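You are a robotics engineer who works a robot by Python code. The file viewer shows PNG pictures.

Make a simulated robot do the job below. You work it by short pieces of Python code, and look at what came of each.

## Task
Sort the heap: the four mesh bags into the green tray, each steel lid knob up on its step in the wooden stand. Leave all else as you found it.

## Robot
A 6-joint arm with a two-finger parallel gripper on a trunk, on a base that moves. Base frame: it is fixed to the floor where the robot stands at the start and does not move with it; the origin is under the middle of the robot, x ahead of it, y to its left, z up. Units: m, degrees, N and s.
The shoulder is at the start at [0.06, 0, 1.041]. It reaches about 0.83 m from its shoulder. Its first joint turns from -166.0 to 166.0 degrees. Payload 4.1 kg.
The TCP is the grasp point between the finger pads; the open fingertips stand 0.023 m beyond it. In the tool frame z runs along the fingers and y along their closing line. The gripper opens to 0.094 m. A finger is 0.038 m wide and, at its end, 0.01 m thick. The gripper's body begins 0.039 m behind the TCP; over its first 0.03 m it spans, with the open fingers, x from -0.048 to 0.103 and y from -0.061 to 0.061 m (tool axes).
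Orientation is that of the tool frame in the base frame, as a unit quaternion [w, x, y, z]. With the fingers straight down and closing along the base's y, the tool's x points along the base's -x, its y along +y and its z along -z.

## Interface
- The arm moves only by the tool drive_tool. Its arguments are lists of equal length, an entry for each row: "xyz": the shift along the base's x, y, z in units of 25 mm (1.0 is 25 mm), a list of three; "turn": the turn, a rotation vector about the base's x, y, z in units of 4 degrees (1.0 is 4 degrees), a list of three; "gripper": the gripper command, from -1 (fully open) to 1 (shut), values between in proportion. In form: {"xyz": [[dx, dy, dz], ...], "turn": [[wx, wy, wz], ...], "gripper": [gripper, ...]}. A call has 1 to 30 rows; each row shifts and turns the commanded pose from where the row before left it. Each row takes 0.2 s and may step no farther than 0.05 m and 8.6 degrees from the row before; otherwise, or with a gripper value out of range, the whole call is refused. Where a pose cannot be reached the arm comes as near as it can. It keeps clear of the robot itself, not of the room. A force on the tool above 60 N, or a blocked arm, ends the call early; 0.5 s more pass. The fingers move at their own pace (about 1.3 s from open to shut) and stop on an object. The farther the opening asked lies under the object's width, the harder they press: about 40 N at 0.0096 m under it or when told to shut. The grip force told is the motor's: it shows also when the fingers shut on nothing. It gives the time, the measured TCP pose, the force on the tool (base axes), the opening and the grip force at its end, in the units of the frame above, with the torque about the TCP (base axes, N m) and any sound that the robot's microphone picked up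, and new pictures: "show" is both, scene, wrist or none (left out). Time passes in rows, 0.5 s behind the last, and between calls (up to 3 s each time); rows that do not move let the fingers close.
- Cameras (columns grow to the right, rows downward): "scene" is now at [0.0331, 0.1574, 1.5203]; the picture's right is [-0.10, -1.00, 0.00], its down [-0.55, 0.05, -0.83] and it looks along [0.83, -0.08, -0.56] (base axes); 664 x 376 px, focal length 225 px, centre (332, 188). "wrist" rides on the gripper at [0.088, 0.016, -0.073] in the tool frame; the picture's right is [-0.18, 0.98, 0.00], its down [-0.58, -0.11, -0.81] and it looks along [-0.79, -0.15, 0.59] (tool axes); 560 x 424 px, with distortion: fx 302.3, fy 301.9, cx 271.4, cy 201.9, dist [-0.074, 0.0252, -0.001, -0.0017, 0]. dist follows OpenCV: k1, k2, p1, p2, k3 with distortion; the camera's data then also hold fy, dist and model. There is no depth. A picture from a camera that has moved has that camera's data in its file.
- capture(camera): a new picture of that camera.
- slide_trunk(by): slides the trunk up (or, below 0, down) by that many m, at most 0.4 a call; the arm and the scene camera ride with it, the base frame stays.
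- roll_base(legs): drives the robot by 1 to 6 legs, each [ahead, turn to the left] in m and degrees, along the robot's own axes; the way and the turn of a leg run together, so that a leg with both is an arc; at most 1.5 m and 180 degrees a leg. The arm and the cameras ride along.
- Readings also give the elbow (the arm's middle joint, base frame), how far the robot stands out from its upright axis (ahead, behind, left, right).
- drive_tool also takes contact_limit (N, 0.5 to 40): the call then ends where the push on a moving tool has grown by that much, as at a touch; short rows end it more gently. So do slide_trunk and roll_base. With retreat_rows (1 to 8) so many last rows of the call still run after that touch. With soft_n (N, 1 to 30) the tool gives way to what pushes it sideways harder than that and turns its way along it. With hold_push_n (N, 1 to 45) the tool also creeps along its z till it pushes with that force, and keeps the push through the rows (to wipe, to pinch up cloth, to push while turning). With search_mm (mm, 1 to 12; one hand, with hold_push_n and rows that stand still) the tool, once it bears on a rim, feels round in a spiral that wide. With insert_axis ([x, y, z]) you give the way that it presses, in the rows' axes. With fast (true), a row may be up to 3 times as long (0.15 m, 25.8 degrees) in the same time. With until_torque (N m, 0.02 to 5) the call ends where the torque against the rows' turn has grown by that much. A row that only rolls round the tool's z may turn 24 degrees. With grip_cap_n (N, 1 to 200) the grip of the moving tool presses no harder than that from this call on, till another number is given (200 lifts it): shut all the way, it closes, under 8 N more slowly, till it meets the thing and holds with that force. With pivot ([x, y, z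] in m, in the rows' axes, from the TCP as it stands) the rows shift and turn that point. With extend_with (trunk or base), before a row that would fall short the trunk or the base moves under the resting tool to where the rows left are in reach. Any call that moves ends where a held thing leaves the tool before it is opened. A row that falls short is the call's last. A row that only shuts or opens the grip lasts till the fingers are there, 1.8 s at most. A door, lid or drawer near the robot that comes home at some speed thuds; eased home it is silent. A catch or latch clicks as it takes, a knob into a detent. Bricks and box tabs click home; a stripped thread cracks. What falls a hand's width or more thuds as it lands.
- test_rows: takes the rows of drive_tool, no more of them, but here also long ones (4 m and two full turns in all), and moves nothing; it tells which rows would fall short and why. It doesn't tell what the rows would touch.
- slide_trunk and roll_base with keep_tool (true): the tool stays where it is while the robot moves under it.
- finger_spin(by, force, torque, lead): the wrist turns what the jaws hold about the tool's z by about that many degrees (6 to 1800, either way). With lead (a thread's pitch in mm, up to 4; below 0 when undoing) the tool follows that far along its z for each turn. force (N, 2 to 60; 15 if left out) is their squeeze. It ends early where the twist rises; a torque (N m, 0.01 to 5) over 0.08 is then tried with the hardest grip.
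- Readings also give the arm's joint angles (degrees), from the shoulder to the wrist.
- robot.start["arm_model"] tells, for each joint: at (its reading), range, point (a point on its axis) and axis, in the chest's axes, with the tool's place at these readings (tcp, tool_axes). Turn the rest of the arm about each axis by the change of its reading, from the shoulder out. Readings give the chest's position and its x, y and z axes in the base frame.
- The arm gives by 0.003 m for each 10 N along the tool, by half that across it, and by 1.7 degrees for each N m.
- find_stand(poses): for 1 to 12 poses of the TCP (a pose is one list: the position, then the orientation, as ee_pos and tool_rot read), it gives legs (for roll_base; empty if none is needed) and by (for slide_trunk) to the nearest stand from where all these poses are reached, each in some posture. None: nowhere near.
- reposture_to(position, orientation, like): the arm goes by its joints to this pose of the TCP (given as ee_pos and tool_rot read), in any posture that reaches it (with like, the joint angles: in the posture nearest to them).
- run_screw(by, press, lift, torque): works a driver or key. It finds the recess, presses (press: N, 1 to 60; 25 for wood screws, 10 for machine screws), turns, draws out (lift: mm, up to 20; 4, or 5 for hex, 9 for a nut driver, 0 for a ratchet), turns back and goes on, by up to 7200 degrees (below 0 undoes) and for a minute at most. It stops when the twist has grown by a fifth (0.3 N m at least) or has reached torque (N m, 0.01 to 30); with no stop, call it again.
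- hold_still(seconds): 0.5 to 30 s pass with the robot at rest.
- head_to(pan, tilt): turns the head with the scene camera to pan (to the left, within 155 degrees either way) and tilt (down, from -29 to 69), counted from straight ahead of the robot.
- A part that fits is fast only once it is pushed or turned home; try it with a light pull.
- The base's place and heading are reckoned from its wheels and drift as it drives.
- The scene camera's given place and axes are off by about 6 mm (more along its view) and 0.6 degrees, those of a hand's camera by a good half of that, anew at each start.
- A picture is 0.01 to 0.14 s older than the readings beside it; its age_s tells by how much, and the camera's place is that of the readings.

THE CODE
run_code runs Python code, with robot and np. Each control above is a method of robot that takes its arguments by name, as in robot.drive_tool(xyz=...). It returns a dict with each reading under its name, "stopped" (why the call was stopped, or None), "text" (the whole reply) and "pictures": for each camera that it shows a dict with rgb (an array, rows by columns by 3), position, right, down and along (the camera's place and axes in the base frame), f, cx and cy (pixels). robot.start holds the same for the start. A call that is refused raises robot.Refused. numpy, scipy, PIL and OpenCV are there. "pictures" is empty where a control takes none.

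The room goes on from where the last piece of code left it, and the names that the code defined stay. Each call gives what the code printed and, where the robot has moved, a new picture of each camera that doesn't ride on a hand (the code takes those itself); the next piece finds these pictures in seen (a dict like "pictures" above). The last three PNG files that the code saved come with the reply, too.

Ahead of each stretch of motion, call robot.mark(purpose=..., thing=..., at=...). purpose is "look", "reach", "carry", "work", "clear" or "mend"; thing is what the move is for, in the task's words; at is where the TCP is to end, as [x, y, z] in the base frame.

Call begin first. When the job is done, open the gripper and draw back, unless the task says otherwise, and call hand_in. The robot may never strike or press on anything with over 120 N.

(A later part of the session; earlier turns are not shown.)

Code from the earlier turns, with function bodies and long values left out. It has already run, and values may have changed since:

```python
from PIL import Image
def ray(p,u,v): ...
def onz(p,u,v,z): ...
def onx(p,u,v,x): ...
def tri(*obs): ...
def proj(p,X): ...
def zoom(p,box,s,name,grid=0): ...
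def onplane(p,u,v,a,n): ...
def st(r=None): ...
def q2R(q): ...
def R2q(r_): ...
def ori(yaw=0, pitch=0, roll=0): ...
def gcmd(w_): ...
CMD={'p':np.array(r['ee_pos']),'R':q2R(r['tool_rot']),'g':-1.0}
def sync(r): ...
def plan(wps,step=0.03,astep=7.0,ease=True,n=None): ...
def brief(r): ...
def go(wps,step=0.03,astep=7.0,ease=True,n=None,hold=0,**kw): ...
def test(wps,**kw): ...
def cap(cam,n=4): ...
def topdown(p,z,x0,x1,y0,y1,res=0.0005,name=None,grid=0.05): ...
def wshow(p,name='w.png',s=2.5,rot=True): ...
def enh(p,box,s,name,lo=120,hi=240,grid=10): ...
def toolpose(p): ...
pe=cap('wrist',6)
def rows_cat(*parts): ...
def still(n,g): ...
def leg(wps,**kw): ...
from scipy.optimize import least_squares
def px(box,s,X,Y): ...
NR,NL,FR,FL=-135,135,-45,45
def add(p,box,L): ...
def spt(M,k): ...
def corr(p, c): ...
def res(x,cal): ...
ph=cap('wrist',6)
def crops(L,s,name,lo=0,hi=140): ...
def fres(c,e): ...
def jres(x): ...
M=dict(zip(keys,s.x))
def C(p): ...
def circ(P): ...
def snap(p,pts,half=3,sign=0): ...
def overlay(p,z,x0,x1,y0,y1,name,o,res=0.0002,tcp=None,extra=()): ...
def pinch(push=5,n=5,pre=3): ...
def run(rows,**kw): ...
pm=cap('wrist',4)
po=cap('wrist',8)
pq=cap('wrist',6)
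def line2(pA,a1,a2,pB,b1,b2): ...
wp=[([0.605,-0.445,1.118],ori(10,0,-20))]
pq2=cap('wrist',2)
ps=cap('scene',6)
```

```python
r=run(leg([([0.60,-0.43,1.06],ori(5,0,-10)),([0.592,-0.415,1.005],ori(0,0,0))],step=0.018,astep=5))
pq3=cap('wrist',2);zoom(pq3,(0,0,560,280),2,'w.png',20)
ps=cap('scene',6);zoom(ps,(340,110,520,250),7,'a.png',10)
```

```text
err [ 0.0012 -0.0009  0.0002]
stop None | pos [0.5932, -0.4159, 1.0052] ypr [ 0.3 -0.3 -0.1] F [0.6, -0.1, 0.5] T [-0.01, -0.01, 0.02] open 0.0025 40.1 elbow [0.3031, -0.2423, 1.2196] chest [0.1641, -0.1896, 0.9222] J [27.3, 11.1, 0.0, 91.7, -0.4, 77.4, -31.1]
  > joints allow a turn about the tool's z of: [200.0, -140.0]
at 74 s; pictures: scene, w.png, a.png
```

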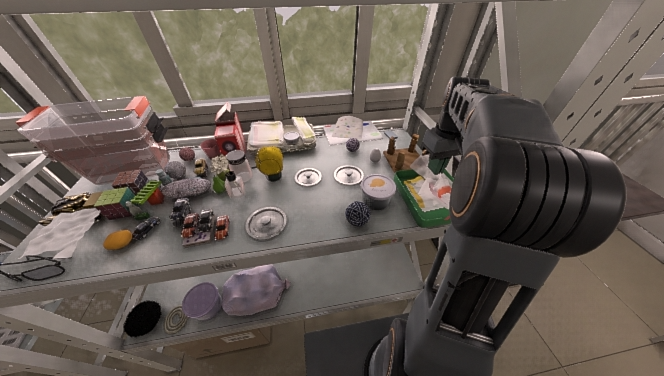

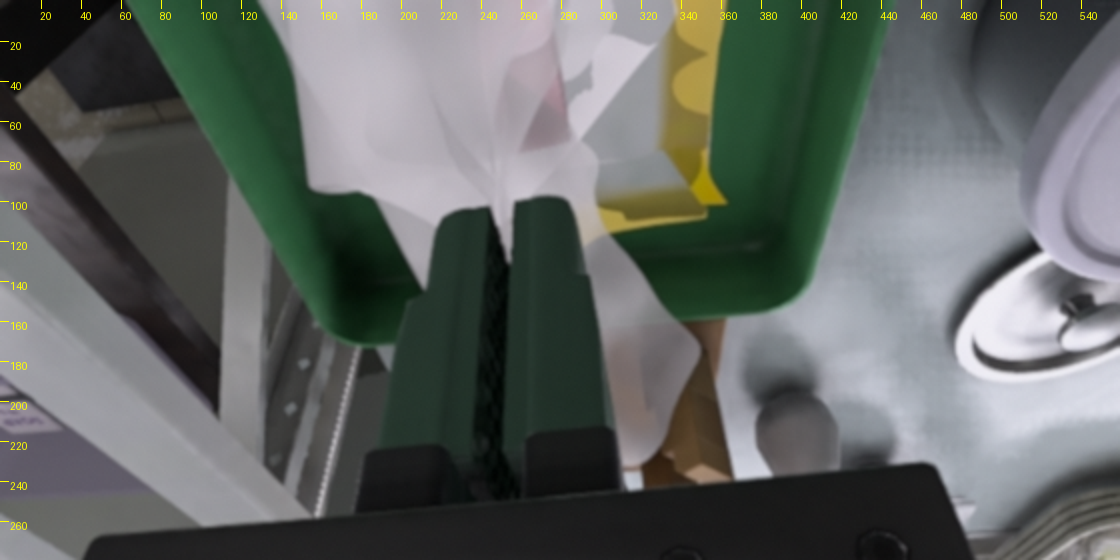

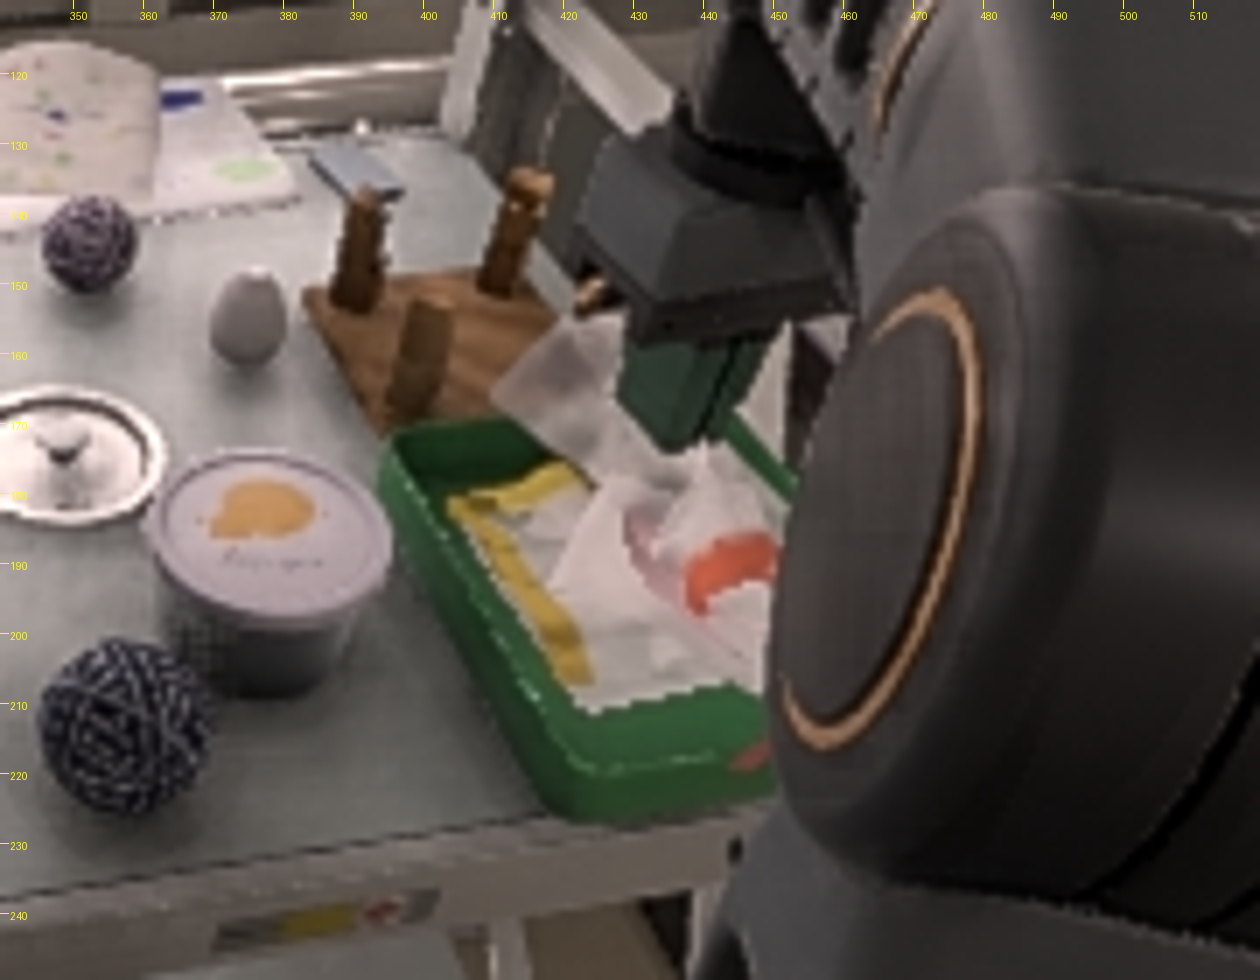

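```python
print([onz(ps,*uv,z) for uv,z in [((443,219),0.937),((449,216),0.937),((449,216),0.95)]])
r=run(leg([([0.612,-0.413,0.975],ori(-3)),([0.603,-0.412,0.953],ori(-4)),([0.583,-0.412,0.948],)],step=0.012,astep=5))
pq3=cap('wrist',2);zoom(pq3,(0,0,560,280),2,'w.png',20)
ps=cap('scene',6);zoom(ps,(360,130,500,240),9,'a.png',10)
```

```text
[array([ 0.4606, -0.3841,  0.937 ]), array([ 0.4654, -0.404 ,  0.937 ]), array([ 0.4576, -0.3933,  0.95  ])]
  err [ 0.001  -0.0006 -0.0006]
stop None | pos [0.584, -0.4126, 0.9474] ypr [-3.7 -0.3 -0.5] F [0.0, 1.2, -0.3] T [-0.03, 0.03, 0.05] open 0.0025 40.0 elbow [0.3073, -0.2422, 1.2198] chest [0.1642, -0.1897, 0.9222] J [27.5, 11.4, 0.0, 101.1, -0.5, 67.6, -27.4]
  > joints allow a turn about the tool's z of: [200.0, -140.0]
at 76 s; pictures: scene, w.png, a.png
```

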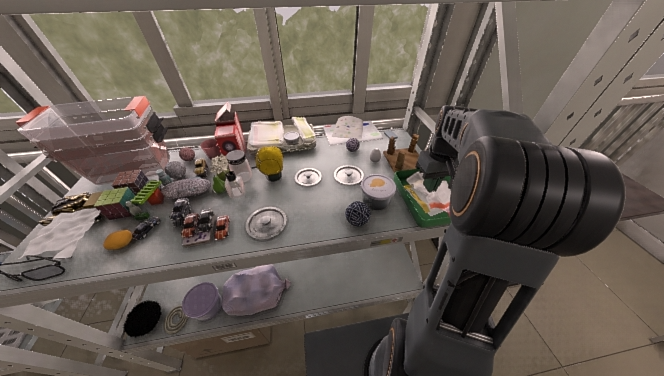

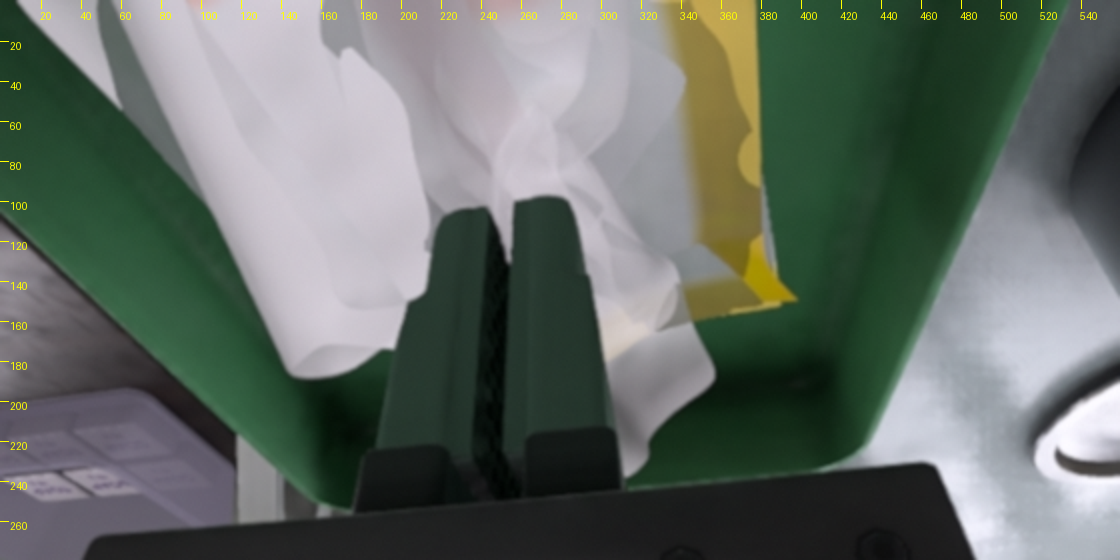

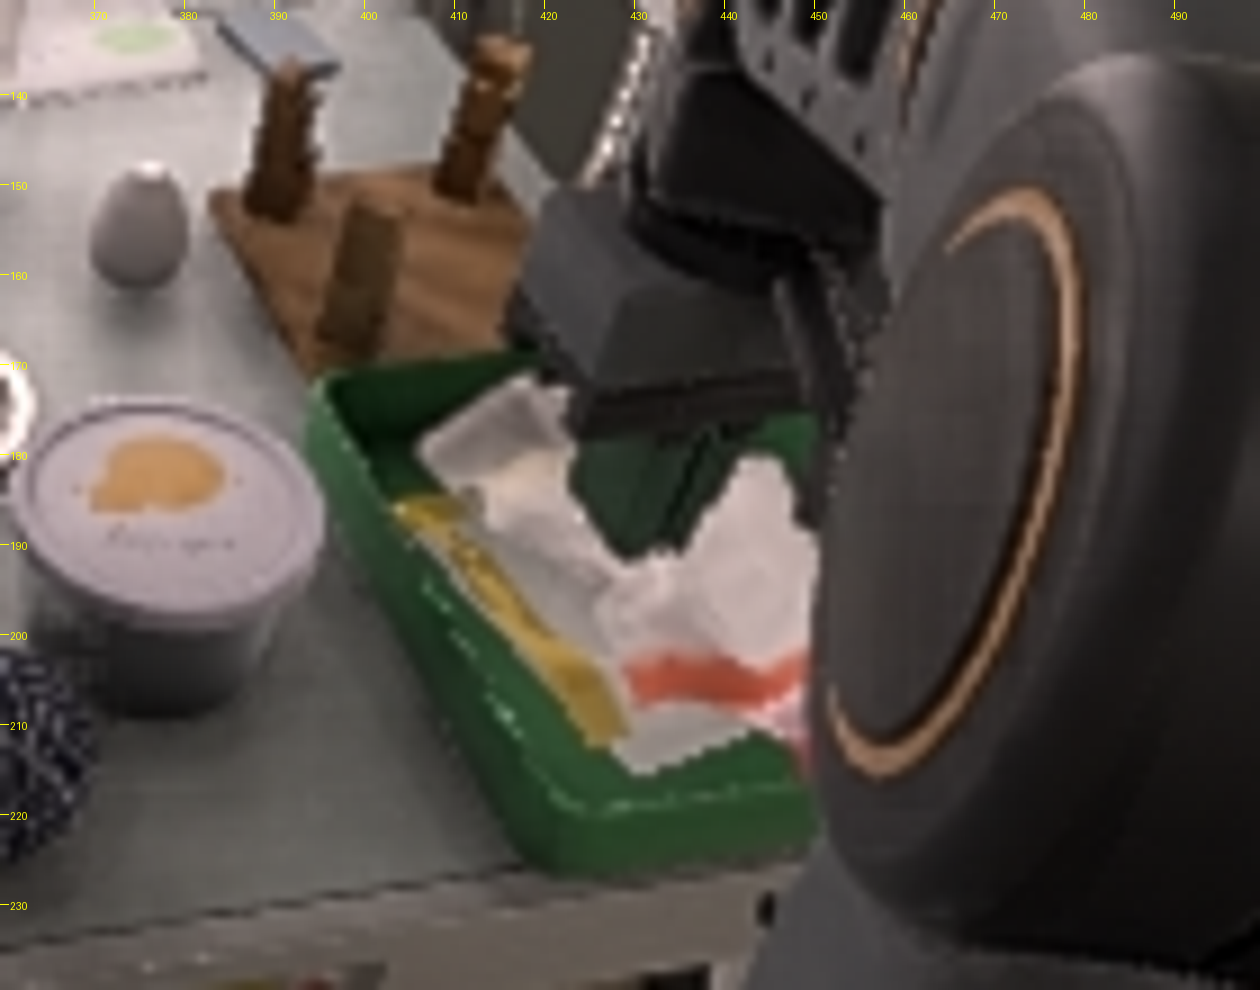

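```python
robot.mark(purpose="clear",thing="mesh bags (orange and pink) in the green tray",at=[0.58,-0.39,1.025])
CMD['g']=gcmd(0.045)
r=run(rows_cat(still(4,CMD['g']),leg([([0.582,-0.408,0.99],),([0.583,-0.39,1.025],)],step=0.025,ease=False)))
pr=cap('wrist',2);zoom(pr,(0,0,560,280),2,'w.png',20)
ps=cap('scene',6);zoom(ps,(360,130,500,240),9,'a.png',10)
```

```text
err [-0.0016  0.0028  0.0008]
stop None | pos [0.5814, -0.3872, 1.0258] ypr [-3.9 -0.3 -0.6] F [0.9, -0.6, -0.4] T [0.0, 0.0, 0.0] open 0.0456 0.0 elbow [0.2866, -0.228, 1.2271] chest [0.1641, -0.1897, 0.9222] J [24.6, 6.2, 0.0, 94.2, -0.6, 79.7, -24.2]
  > joints allow a turn about the tool's z of: [190.0, -140.0]
at 83 s; pictures: scene, w.png, a.png
```

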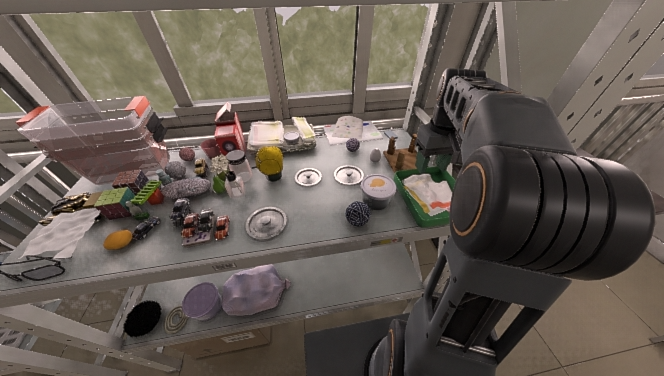

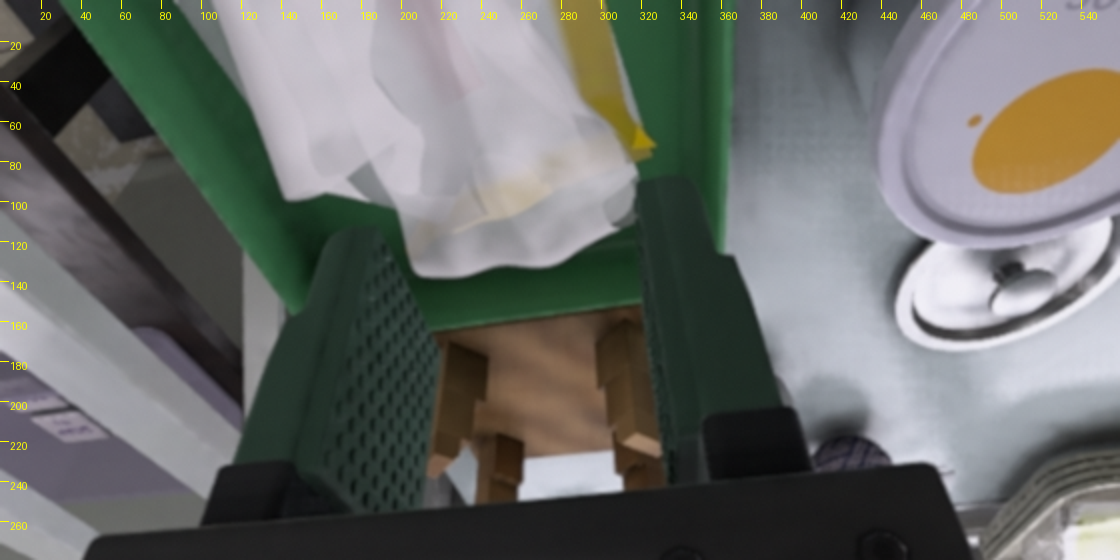

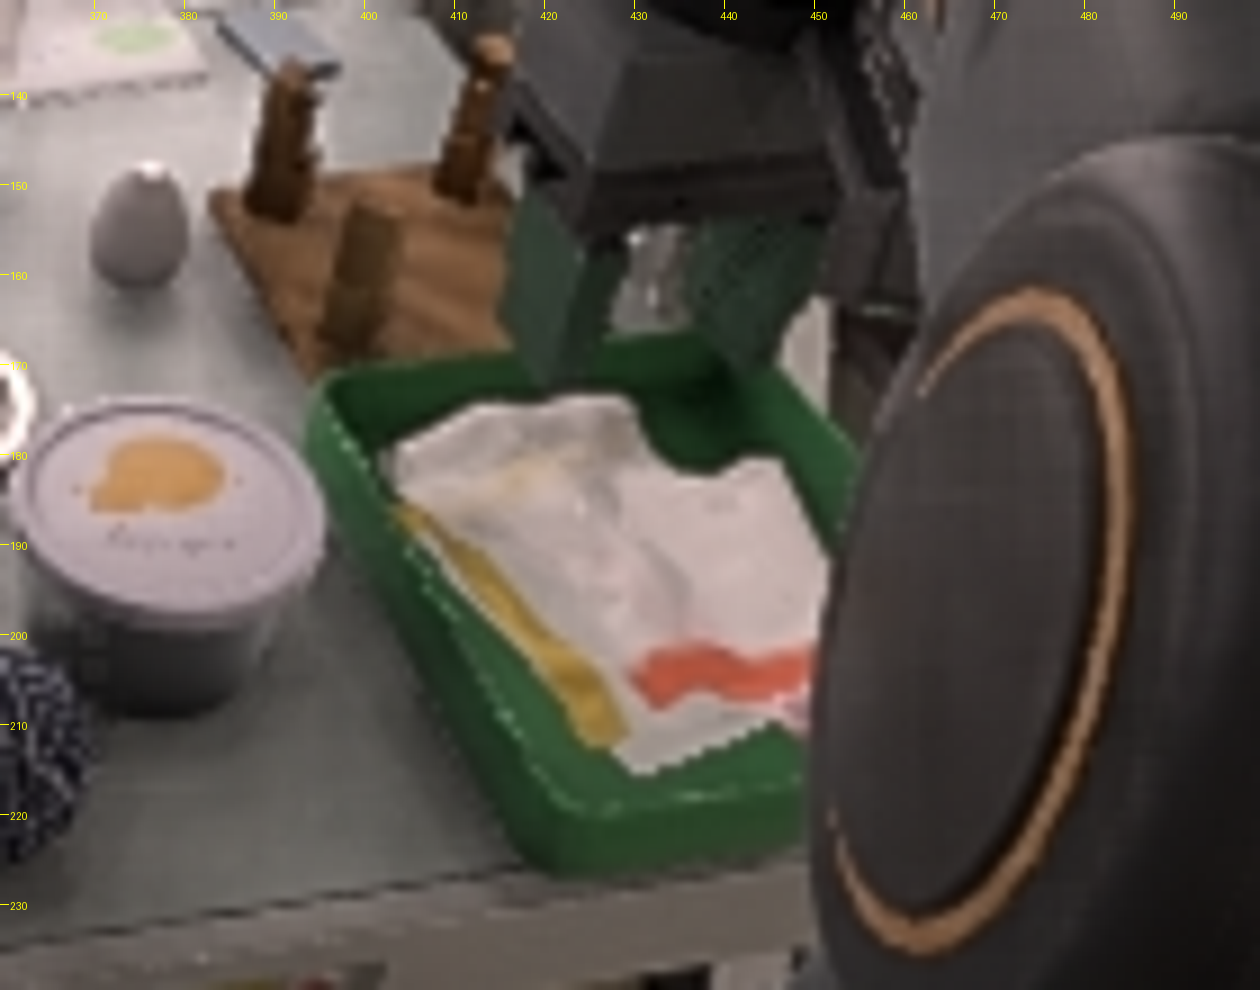

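```python
enh(pm,(215,160,325,235),11,'a.png',40,250,10)
enh(po,(340,85,445,170),11,'b.png',40,250,10)
enh(ph,(380,0,560,110),7,'c.png',40,250,10)
```

```text
at 83 s; pictures: a.png, b.png, c.png
```

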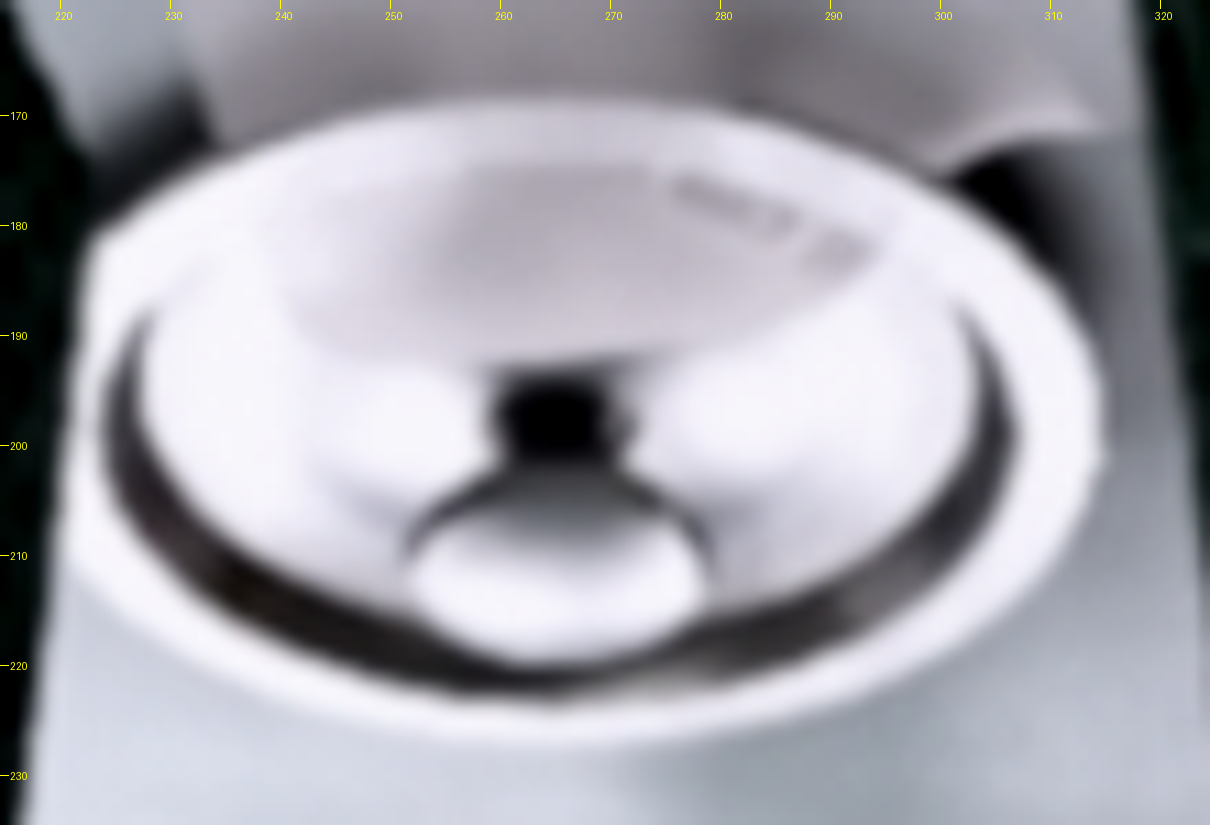

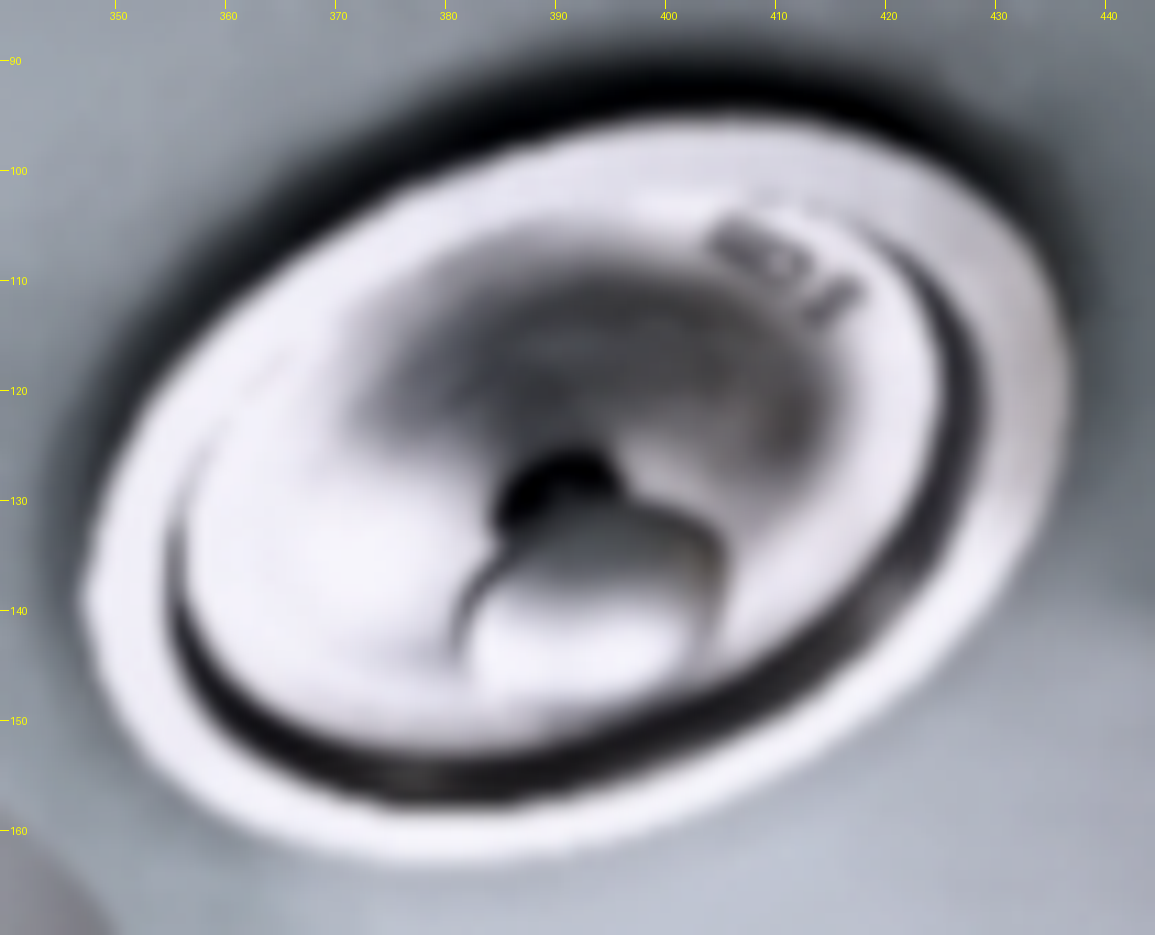

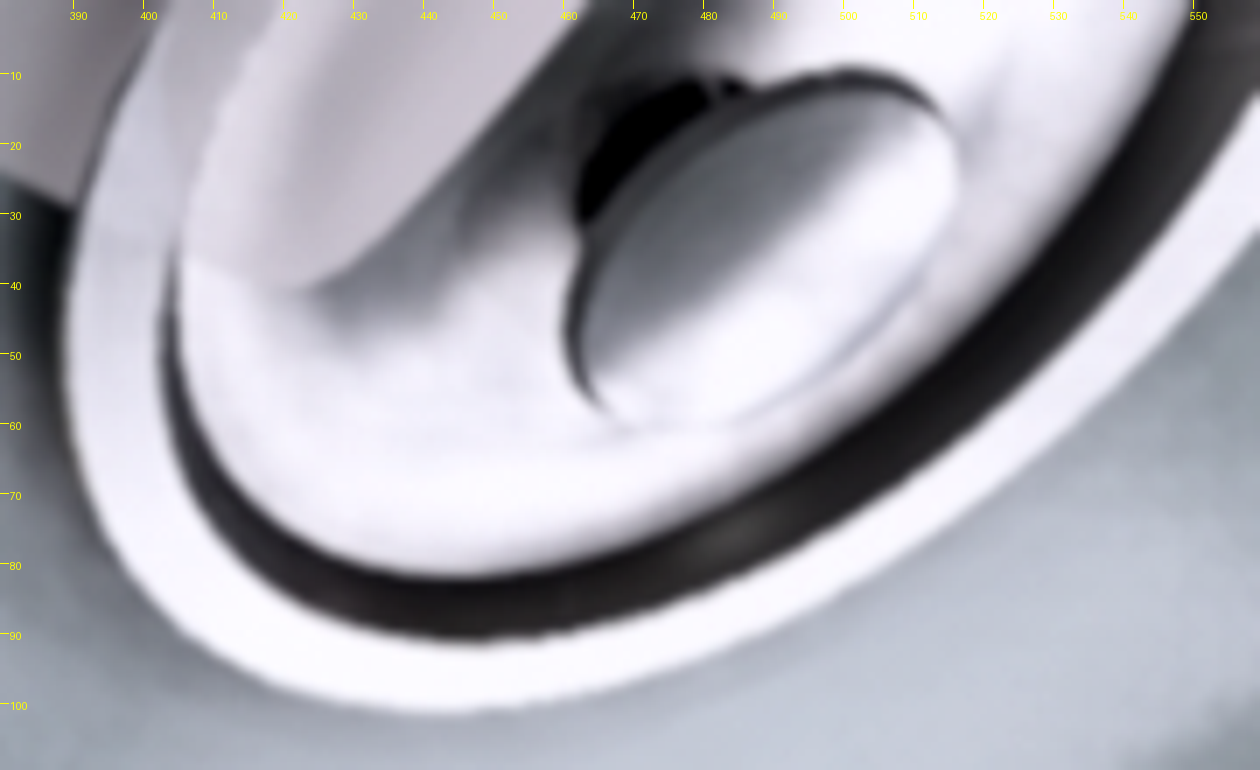

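```python
def fitc(sets,x0,fix={}):
    names=['x','y','z','r'];free=[k for k in names if k not in fix]
    def f(v):
        d=dict(zip(free,v));d.update(fix);out=[]
        for p,pts in sets:
            for uv in pts:
                P=onz(p,*uv,d['z']);out.append(np.hypot(P[0]-d['x'],P[1]-d['y'])-d['r'])
        return np.array(out)*1000
    s=least_squares(f,[x0[names.index(k)] for k in free]);d=dict(zip(free,s.x));d.update(fix)
    return np.array([d[k] for k in names]),round(float(np.sqrt(np.mean(s.fun**2))),2)
P=lambda box,s,L:[px(box,s,*xy) for xy in L]
fl_m=P((215,160),11,[(560,98),(760,120),(950,185),(1075,310),(1105,430),(1040,580),(850,700),(560,747),(300,712),(130,620),(120,222),(330,122)])
fl_o=P((340,85),11,[(720,118),(900,155),(1035,260),(1070,400),(1020,570),(850,725),(640,825),(430,863),(220,820),(100,690),(82,590),(150,405),(320,245),(520,148)])
fl_h=P((380,0),7,[(68,340),(80,200),(140,50),(85,490),(180,630),(320,700),(450,712),(650,672),(880,565),(1100,400),(1240,250)])
kn_m=P((215,160),11,[(403,560),(712,560),(440,505),(675,505),(560,665),(450,628),(670,630)])
kn_o=P((340,85),11,[(450,640),(480,565),(600,495),(690,505),(728,570),(700,660),(600,712),(490,700)])
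kn_h=P((380,0),7,[(562,330),(600,410),(680,430),(800,385),(910,285),(957,180),(930,100),(850,67),(760,90),(650,160),(585,240)])
print('flange m,h',fitc([(C(pm),fl_m),(C(ph),fl_h)],[.73,-.087,.91,.041]))
print('flange all',fitc([(C(pm),fl_m),(C(ph),fl_h),(C(po),fl_o)],[.73,-.087,.91,.041]))
for z in (.908,.910,.912):
    print(z,[fitc([(C(p_),f_)],[.73,-.087,.91,.041],dict(z=z)) for p_,f_ in ((pm,fl_m),(ph,fl_h),(po,fl_o))])
print('knob',fitc([(C(pm),kn_m),(C(ph),kn_h),(C(po),kn_o)],[.73,-.087,.92,.011]))
for z in (.917,.920,.923):
    print(z,[fitc([(C(p_),f_)],[.73,-.087,.91,.011],dict(z=z)) for p_,f_ in ((pm,kn_m),(ph,kn_h),(po,kn_o))])
```

```text
flange m,h (array([ 0.7338, -0.0879,  0.9075,  0.0422]), 0.36)
flange all (array([ 0.7353, -0.0882,  0.9063,  0.0424]), 0.51)
0.908 [(array([ 0.7331, -0.0882,  0.908 ,  0.0423]), 0.32), (array([ 0.7334, -0.088 ,  0.908 ,  0.0418]), 0.17), (array([ 0.7341, -0.0891,  0.908 ,  0.0419]), 0.41)]
0.91 [(array([ 0.7303, -0.0882,  0.91  ,  0.0417]), 0.31), (array([ 0.7318, -0.0879,  0.91  ,  0.0412]), 0.17), (array([ 0.7323, -0.0899,  0.91  ,  0.0415]), 0.4)]
0.912 [(array([ 0.7275, -0.0881,  0.912 ,  0.0412]), 0.31), (array([ 0.7302, -0.0878,  0.912 ,  0.0407]), 0.17), (array([ 0.7304, -0.0907,  0.912 ,  0.0411]), 0.4)]
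knob (array([ 0.7346, -0.0883,  0.9169,  0.0121]), 0.65)
0.917 [(array([ 0.7346, -0.0882,  0.917 ,  0.0121]), 0.52), (array([ 0.7338, -0.088 ,  0.917 ,  0.0117]), 0.16), (array([ 0.735 , -0.0887,  0.917 ,  0.0124]), 0.55)]
0.92 [(array([ 0.7302, -0.0882,  0.92  ,  0.0119]), 0.51), (array([ 0.7313, -0.0879,  0.92  ,  0.0114]), 0.16), (array([ 0.7321, -0.0899,  0.92  ,  0.0122]), 0.54)]
0.923 [(array([ 0.7257, -0.0881,  0.923 ,  0.0116]), 0.5), (array([ 0.7287, -0.0878,  0.923 ,  0.0112]), 0.16), (array([ 0.7291, -0.0912,  0.923 ,  0.0121]), 0.53)]
at 83 s; pictures: none, as the robot has not moved
```

```python
robot.mark(purpose="reach",thing="steel lid (8 cm)",at=[0.7335,-0.088,0.934])
r=run(leg([([0.66,-0.21,1.03],ori(-4)),([0.725,-0.096,0.99],None,gcmd(0.04)),([0.7335,-0.088,0.953],)],step=0.035))
pt=cap('wrist',4);zoom(pt,(80,0,480,260),3,'w.png',20);print(toolpose(pt)[0])
def drawc(p,circs,name,box=(0,0,560,280),s=3,pts=(),lo=0,hi=255):
    from PIL import ImageDraw
    enh(p,box,s,name,lo,hi,20);im=Image.open(name);d=ImageDraw.Draw(im);q=C(p)
    for c in circs:
        a=np.linspace(0,2*np.pi,73)
        uv=proj(q,np.stack([c[0]+c[3]*np.cos(a),c[1]+c[3]*np.sin(a),np.full(73,c[2])],1))
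        for u,v in uv:
            x,y=(u+.5-box[0])*s,(v+.5-box[1])*s;d.ellipse([x-1,y-1,x+1,y+1],fill='red')
    for X in pts:
        u,v=proj(q,X)[0];x,y=(u+.5-box[0])*s,(v+.5-box[1])*s;d.ellipse([x-2,y-2,x+2,y+2],fill='cyan')
    im.save(name)
drawc(pt,[(0.7335,-0.088,0.908,0.0415),(0.7335,-0.088,0.9175,0.0115)],'w.png',(100,0,440,220),4)
```

```text
err [-0.0011  0.0017 -0.0001]
stop None | pos [0.7324, -0.0863, 0.9529] ypr [-4.1 -0.6 -0. ] F [0.2, 0.3, -0.9] T [0.0, -0.03, 0.01] open 0.0403 0.0 elbow [0.4048, -0.1555, 1.1749] chest [0.1641, -0.1896, 0.9222] J [-15.4, 29.6, 0.0, 74.1, 0.2, 76.8, 15.8]
  > joints allow a turn about the tool's z of: [150.0, -180.0]
[ 0.7318 -0.0867  0.9538]
at 86 s; pictures: scene, w.png
```

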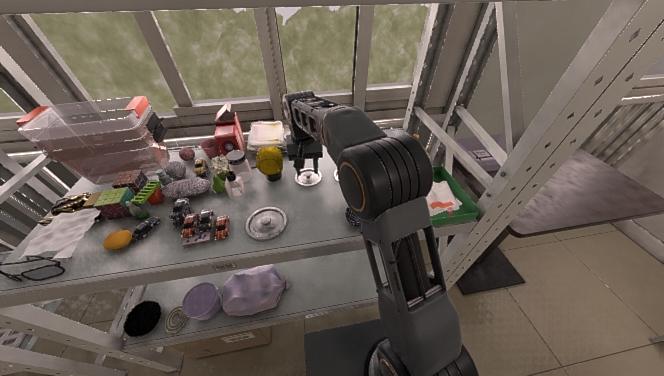

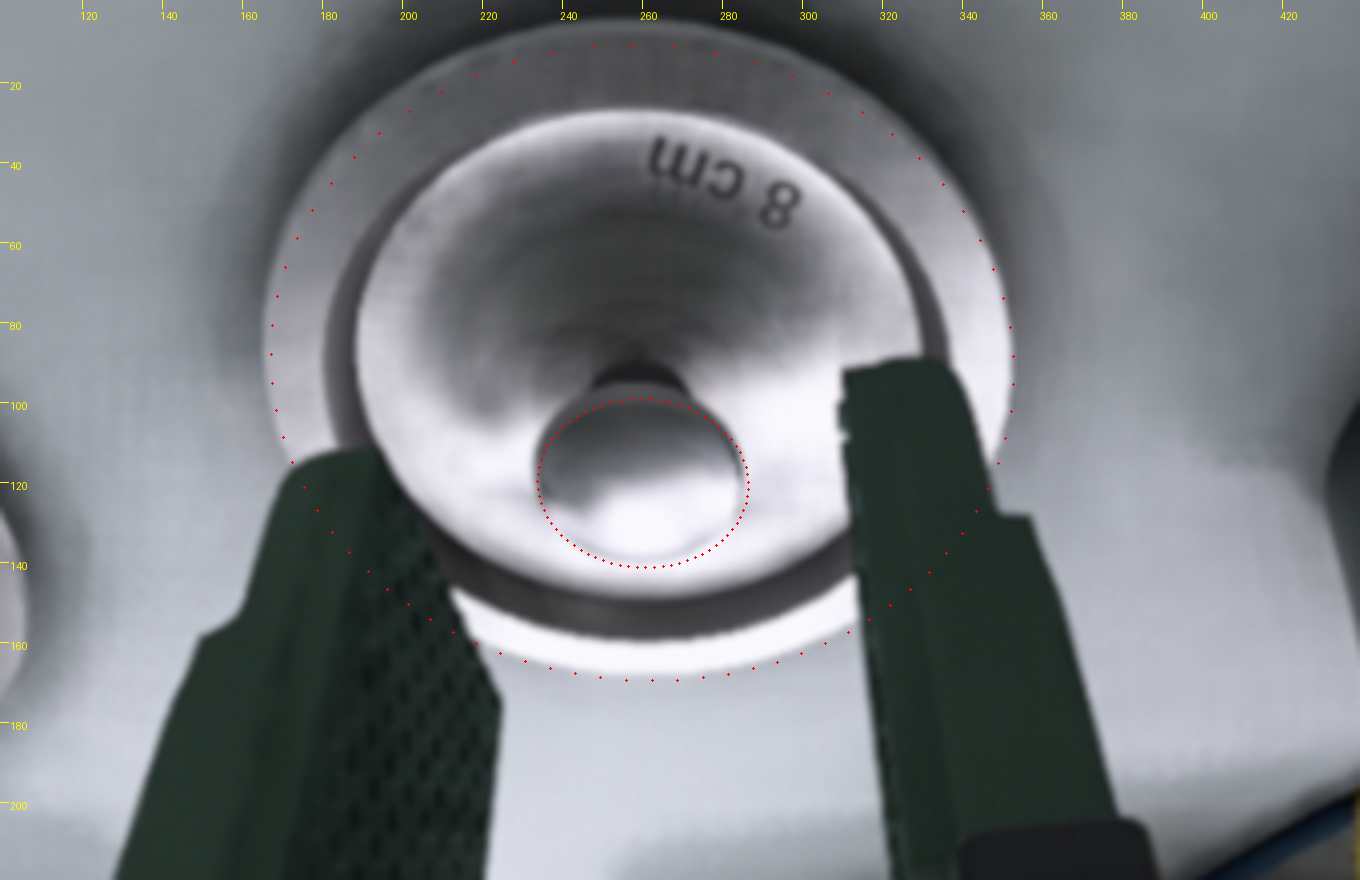

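```python
ps=cap('scene',6);zoom(ps,(410,150,500,240),10,'a.png',10)
fl_t=P((100,0),4,[(640,17),(480,55),(330,175),(264,350),(282,450),(830,62),(960,185),(1014,360),(1000,450),(650,676),(500,650),(820,640)])
print(fitc([(C(pt),fl_t)],[.73,-.087,.91,.041],dict(z=.908)),fitc([(C(pt),fl_t),(C(pm),fl_m),(C(ph),fl_h)],[.73,-.087,.91,.041]))
r=run(leg([([0.7328,-0.0884,0.9345],ori(-4),gcmd(0.035))],step=0.007,ease=False),contact_limit=5)
r=run(still(1,1.0),grip_cap_n=15)
pu=cap('wrist',4);zoom(pu,(100,0,440,240),4,'w.png',20);print(toolpose(pu)[0])
```

```text
(array([ 0.732 , -0.0878,  0.908 ,  0.0418]), 0.45) (array([ 0.7323, -0.0878,  0.9086,  0.0419]), 0.55)
  err [ 0.0011 -0.0007 -0.0002]
stop None | pos [0.7339, -0.0891, 0.9343] ypr [-4.  -0.6 -0. ] F [-0.2, -0.7, 0.0] T [0.03, -0.02, -0.01] open 0.0352 0.0 elbow [0.41, -0.1556, 1.1724] chest [0.1641, -0.1896, 0.9222] J [-15.2, 30.3, 0.0, 76.3, 0.2, 73.9, 15.6]
  > joints allow a turn about the tool's z of: [150.0, -180.0]
  err [-0.0008  0.0005  0.0015]
stop None | pos [0.7325, -0.0882, 0.9359] ypr [-4.  -0.6 -0. ] F [0.0, 0.2, -0.2] T [0.04, -0.02, 0.0] open 0.022 11.8 elbow [0.41, -0.1556, 1.1724] chest [0.1641, -0.1896, 0.9222] J [-15.3, 30.3, 0.0, 76.2, 0.1, 74.0, 15.6]
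  > mean force: [-0.15, -0.1, 0.2]
  > joints allow a turn about the tool's z of: [150.0, -180.0]
[ 0.7335 -0.0883  0.9357]
at 89 s; pictures: scene, a.png, w.png
```

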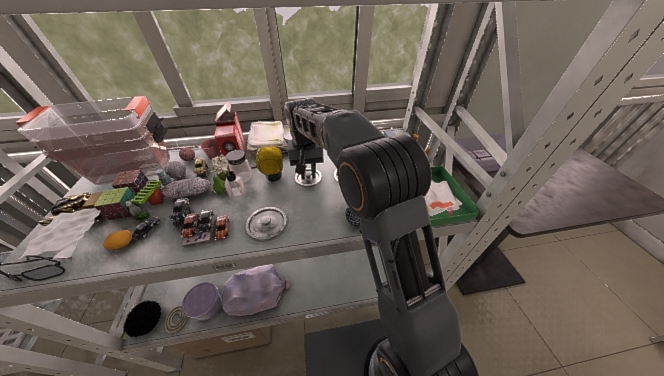

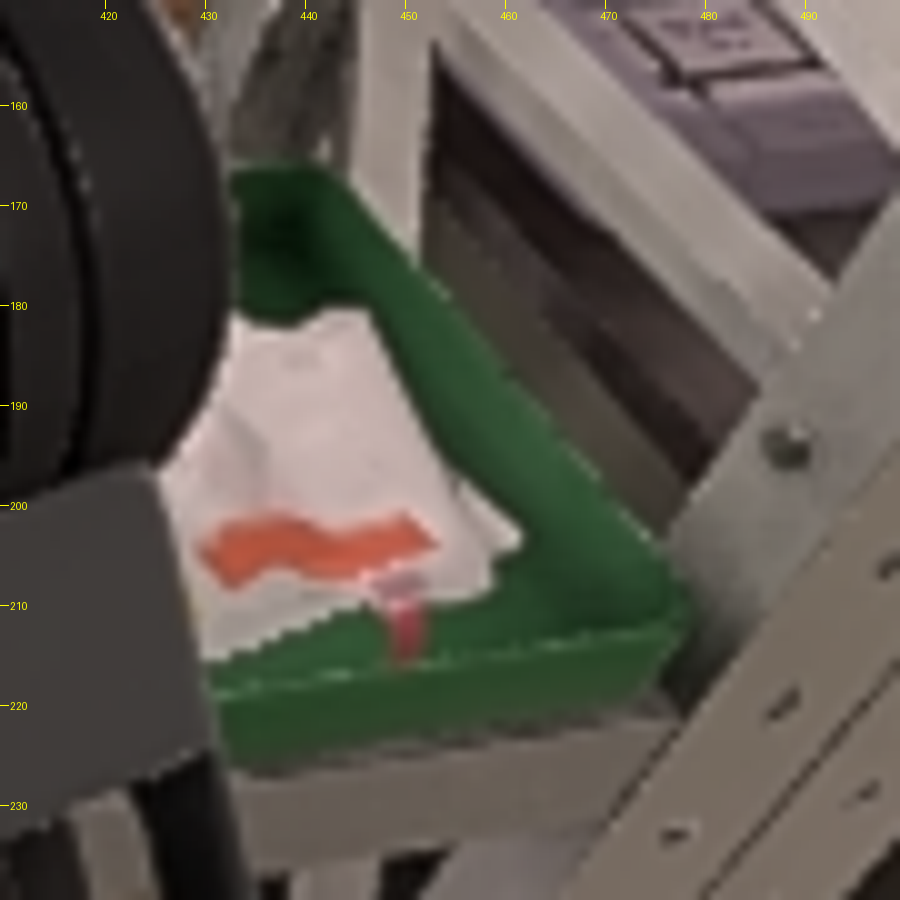

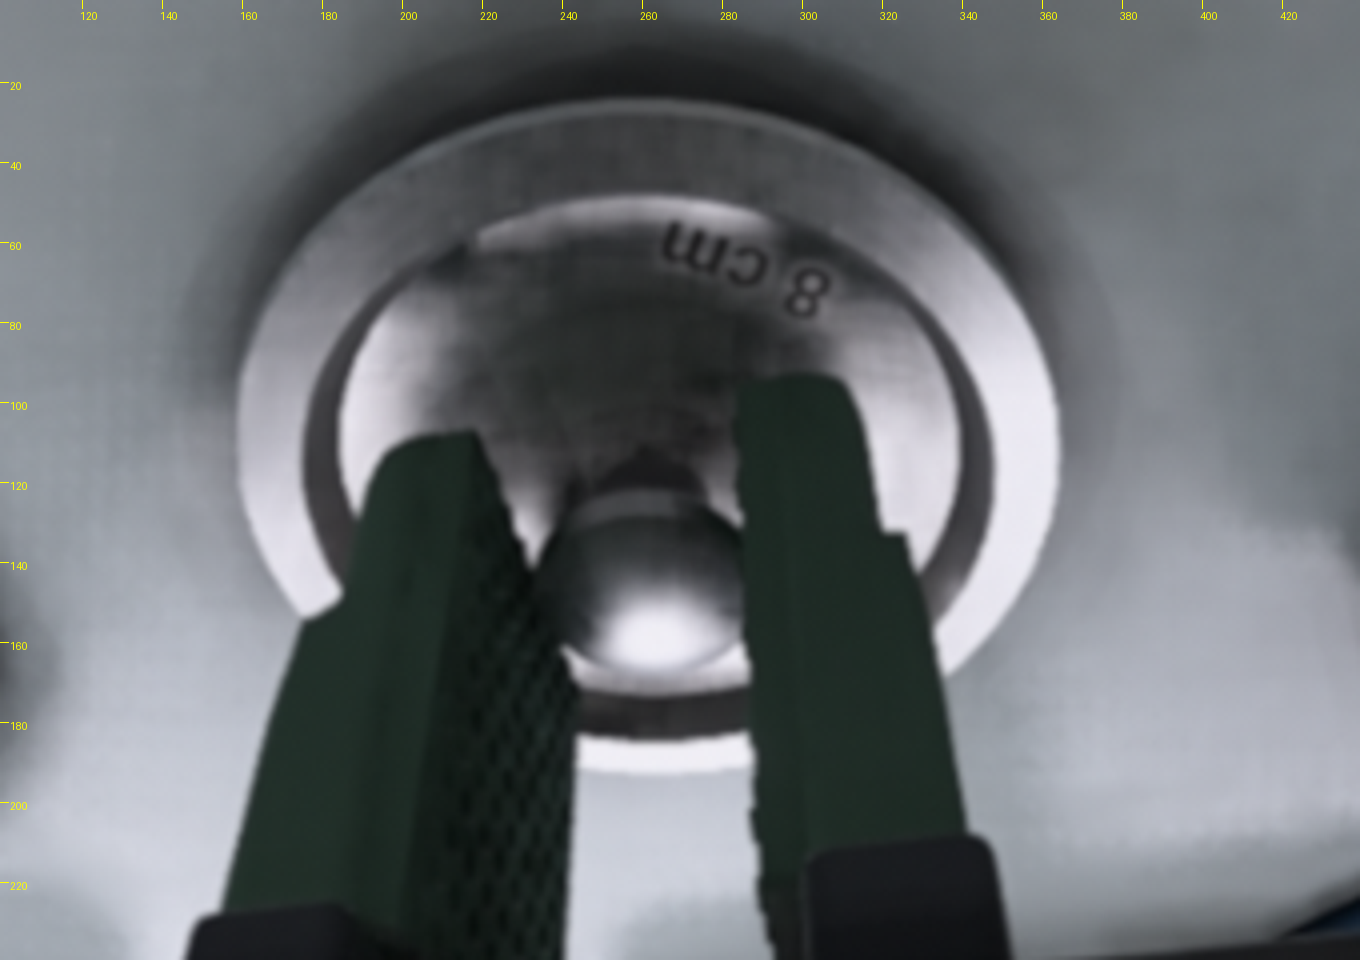

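```python
robot.mark(purpose="carry",thing="steel lid (8 cm) to the lowest step of the stand",at=[0.738,-0.42,0.948])
wp=[([0.732,-0.105,0.985],),([0.73,-0.23,1.025],),([0.735,-0.385,1.025],),([0.738,-0.42,1.015],)]
test(wp,step=0.035)
r=run(leg(wp,step=0.035))
pv=cap('wrist',8);print(toolpose(pv)[0])
def standpts(M): 
    return [spt(M,(a,rk,s,zk)) for a in (NR,NL,FR,FL) for s in(-1,1) for rk,zk in (('Ro','z3'),('r4','z3'),('r2','z2c'),('r1','z1c'),('r1','z0'),('Ro','z0'))]+[spt(M,(a,'B',0,'z0')) for a in (NR,NL,FR,FL)]
drawc(pv,[],'w.png',(80,0,440,260),4,standpts(M),0,220)
```

```text
12 rows: every row is in reach
  err [ 0.0008 -0.0021 -0.0045]
stop None | pos [0.7388, -0.4221, 1.0105] ypr [-4.  -0.7 -0.1] F [0.1, -0.7, 0.0] T [-0.01, 0.0, 0.02] open 0.0219 12.3 elbow [0.4341, -0.2861, 1.1357] chest [0.1642, -0.1897, 0.9222] J [20.2, 40.7, 0.0, 46.3, -0.4, 93.5, -19.8]
  > joints allow a turn about the tool's z of: [190.0, -150.0]
[ 0.739  -0.4214  1.0109]
at 92 s; pictures: scene, w.png
```

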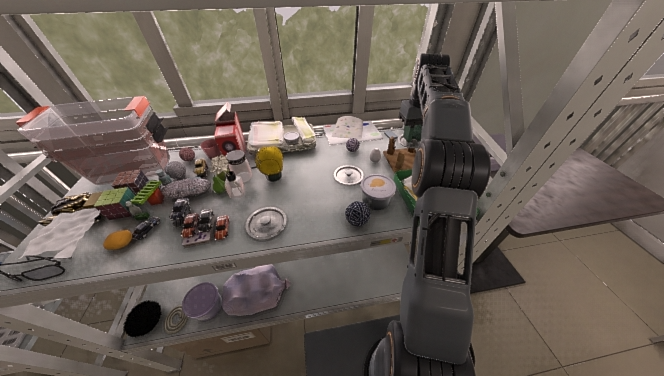

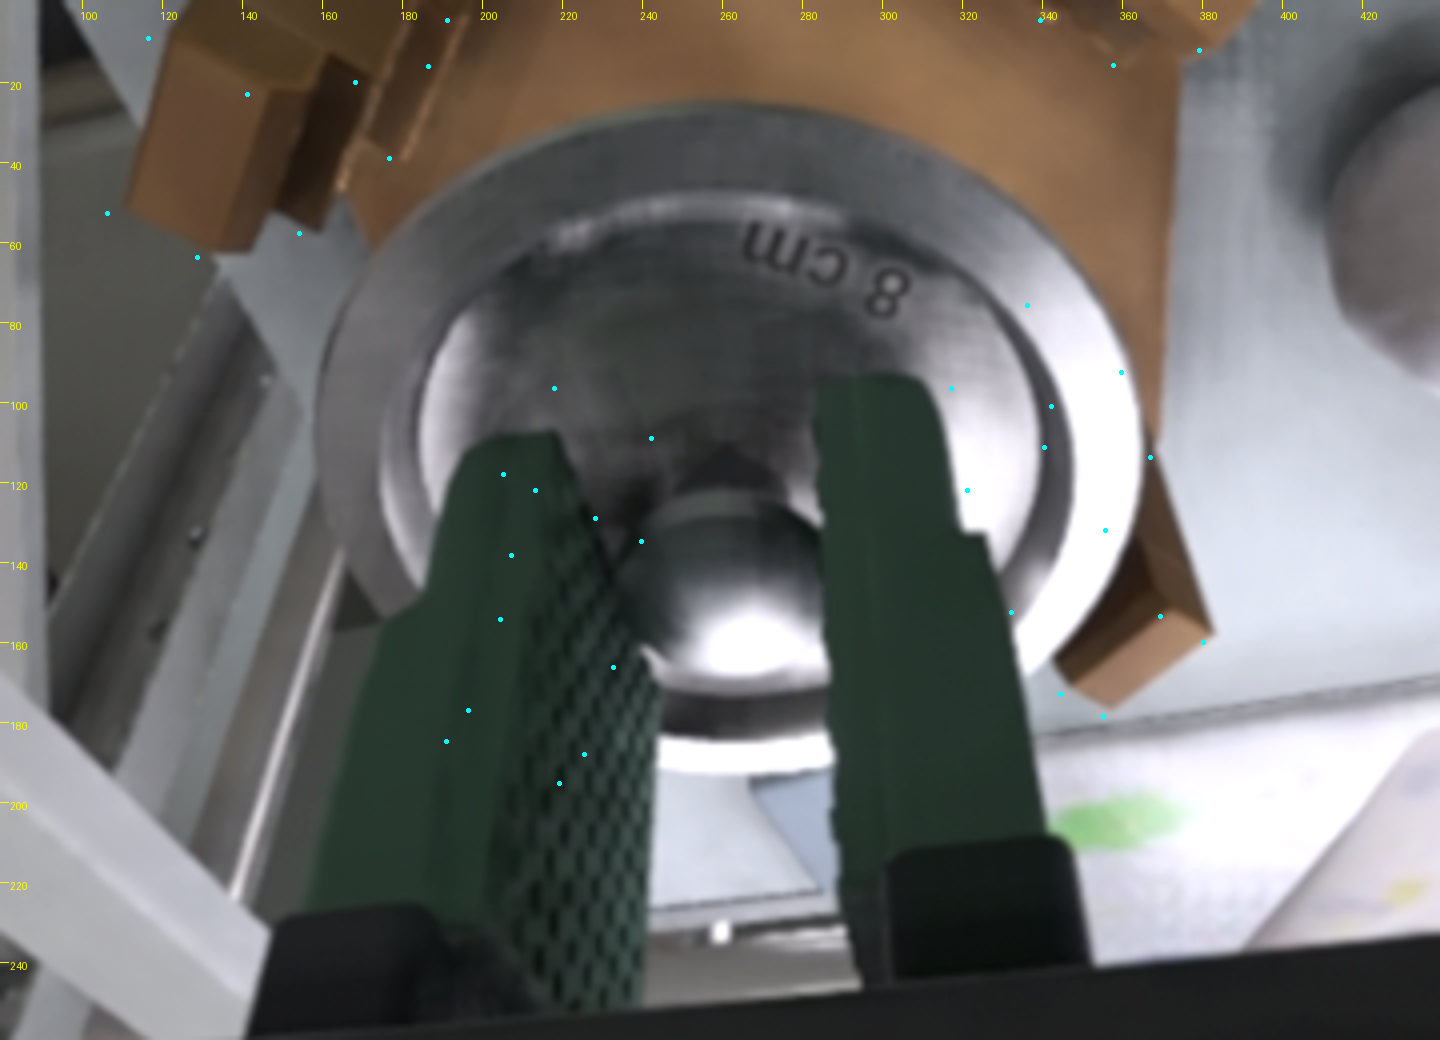

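```python
def standfit(p,L,box,s,free=3):
    q=C(p)
    def f(d):
        dd=np.r_[d,np.zeros(3-len(d))]
        return np.concatenate([proj(q,spt(M,k)+dd)[0]-px(box,s,*xy) for k,xy in L])
    s_=least_squares(f,np.zeros(free));d=np.r_[s_.x,np.zeros(3-free)]
    return np.array([M['cx']+d[0],M['cy']+d[1],d[2]]),round(float(np.sqrt(np.mean(s_.fun**2))),2)
L=[((NR,'Ro',-1,'z3'),(175,30)),((NR,'Ro',1,'z3'),(125,208)),((NR,'r4',-1,'z3'),(270,88)),((NR,'r4',1,'z3'),(217,253)),((FL,'Ro',1,'z3'),(1216,633)),((FL,'Ro',-1,'z3'),(1110,709)),((FL,'r4',1,'z3'),(1165,603)),((FL,'r4',-1,'z3'),(1065,682))]
print('stand',standfit(pv,L,(80,0),4,2),standfit(pv,L,(80,0),4,3))
fl_u=P((100,0),4,[(640,98),(480,122),(330,220),(245,360),(238,450),(262,560),(820,130),(970,235),(1050,380),(1059,470),(1020,600),(960,662),(660,773)])
c,e=fitc([(C(pu),fl_u)],[.73,-.087,.91,.041],dict(z=.9083));t,Rt=toolpose(pu);print(c,e,'in tool',Rt.inv().apply(c[:3]-t))
LIDT=Rt.inv().apply(c[:3]-t)
fl_v=P((80,0),4,[(730,100),(560,122),(410,218),(325,360),(315,430),(342,560),(900,132),(1050,235),(1130,380),(1142,470),(1100,600),(1040,662),(740,773)])
t,Rt=toolpose(pv);print('lid by tool',t+Rt.apply(LIDT),'by picture',fitc([(C(pv),fl_v)],[.73,-.42,.98,.041],dict(r=c[3])))
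```

```text
stand (array([ 0.7382, -0.418 ,  0.    ]), 1.55) (array([ 0.7388, -0.4186, -0.0019]), 0.73)
[ 0.7327 -0.088   0.9083  0.0416] 0.34 in tool [0.0006 0.0003 0.0274]
lid by tool [ 0.7382 -0.4212  0.9835] by picture (array([ 0.7381, -0.4213,  0.9836,  0.0416]), 0.29)
at 92 s; pictures: none, as the robot has not moved
```

```python
r=run(leg([(CMD['p']+[0.0004,0.0028,-0.036],)],step=0.009,ease=False),contact_limit=4)
pv2=cap('wrist',8);print(toolpose(pv2)[0])
M['cx'],M['cy']=0.7386,-0.4184
for k in ('z0','z1c','z1','z2c','z2','z3'): M[k]-=0.001
drawc(pv2,[],'w.png',(60,0,460,260),4,standpts(M),0,220)
```

```text
err [ 0.0008  0.0005 -0.0015]
stop None | pos [0.7396, -0.4177, 0.9753] ypr [-4.  -0.6 -0.1] F [-1.2, -0.3, -1.1] T [0.01, 0.01, -0.03] open 0.0219 12.0 elbow [0.4284, -0.2841, 1.1408] chest [0.1642, -0.1897, 0.9222] J [19.8, 39.2, 0.0, 54.8, -0.4, 86.3, -19.4]
  > joints allow a turn about the tool's z of: [190.0, -150.0]
[ 0.7388 -0.419   0.9755]
at 94 s; pictures: scene, w.png
```

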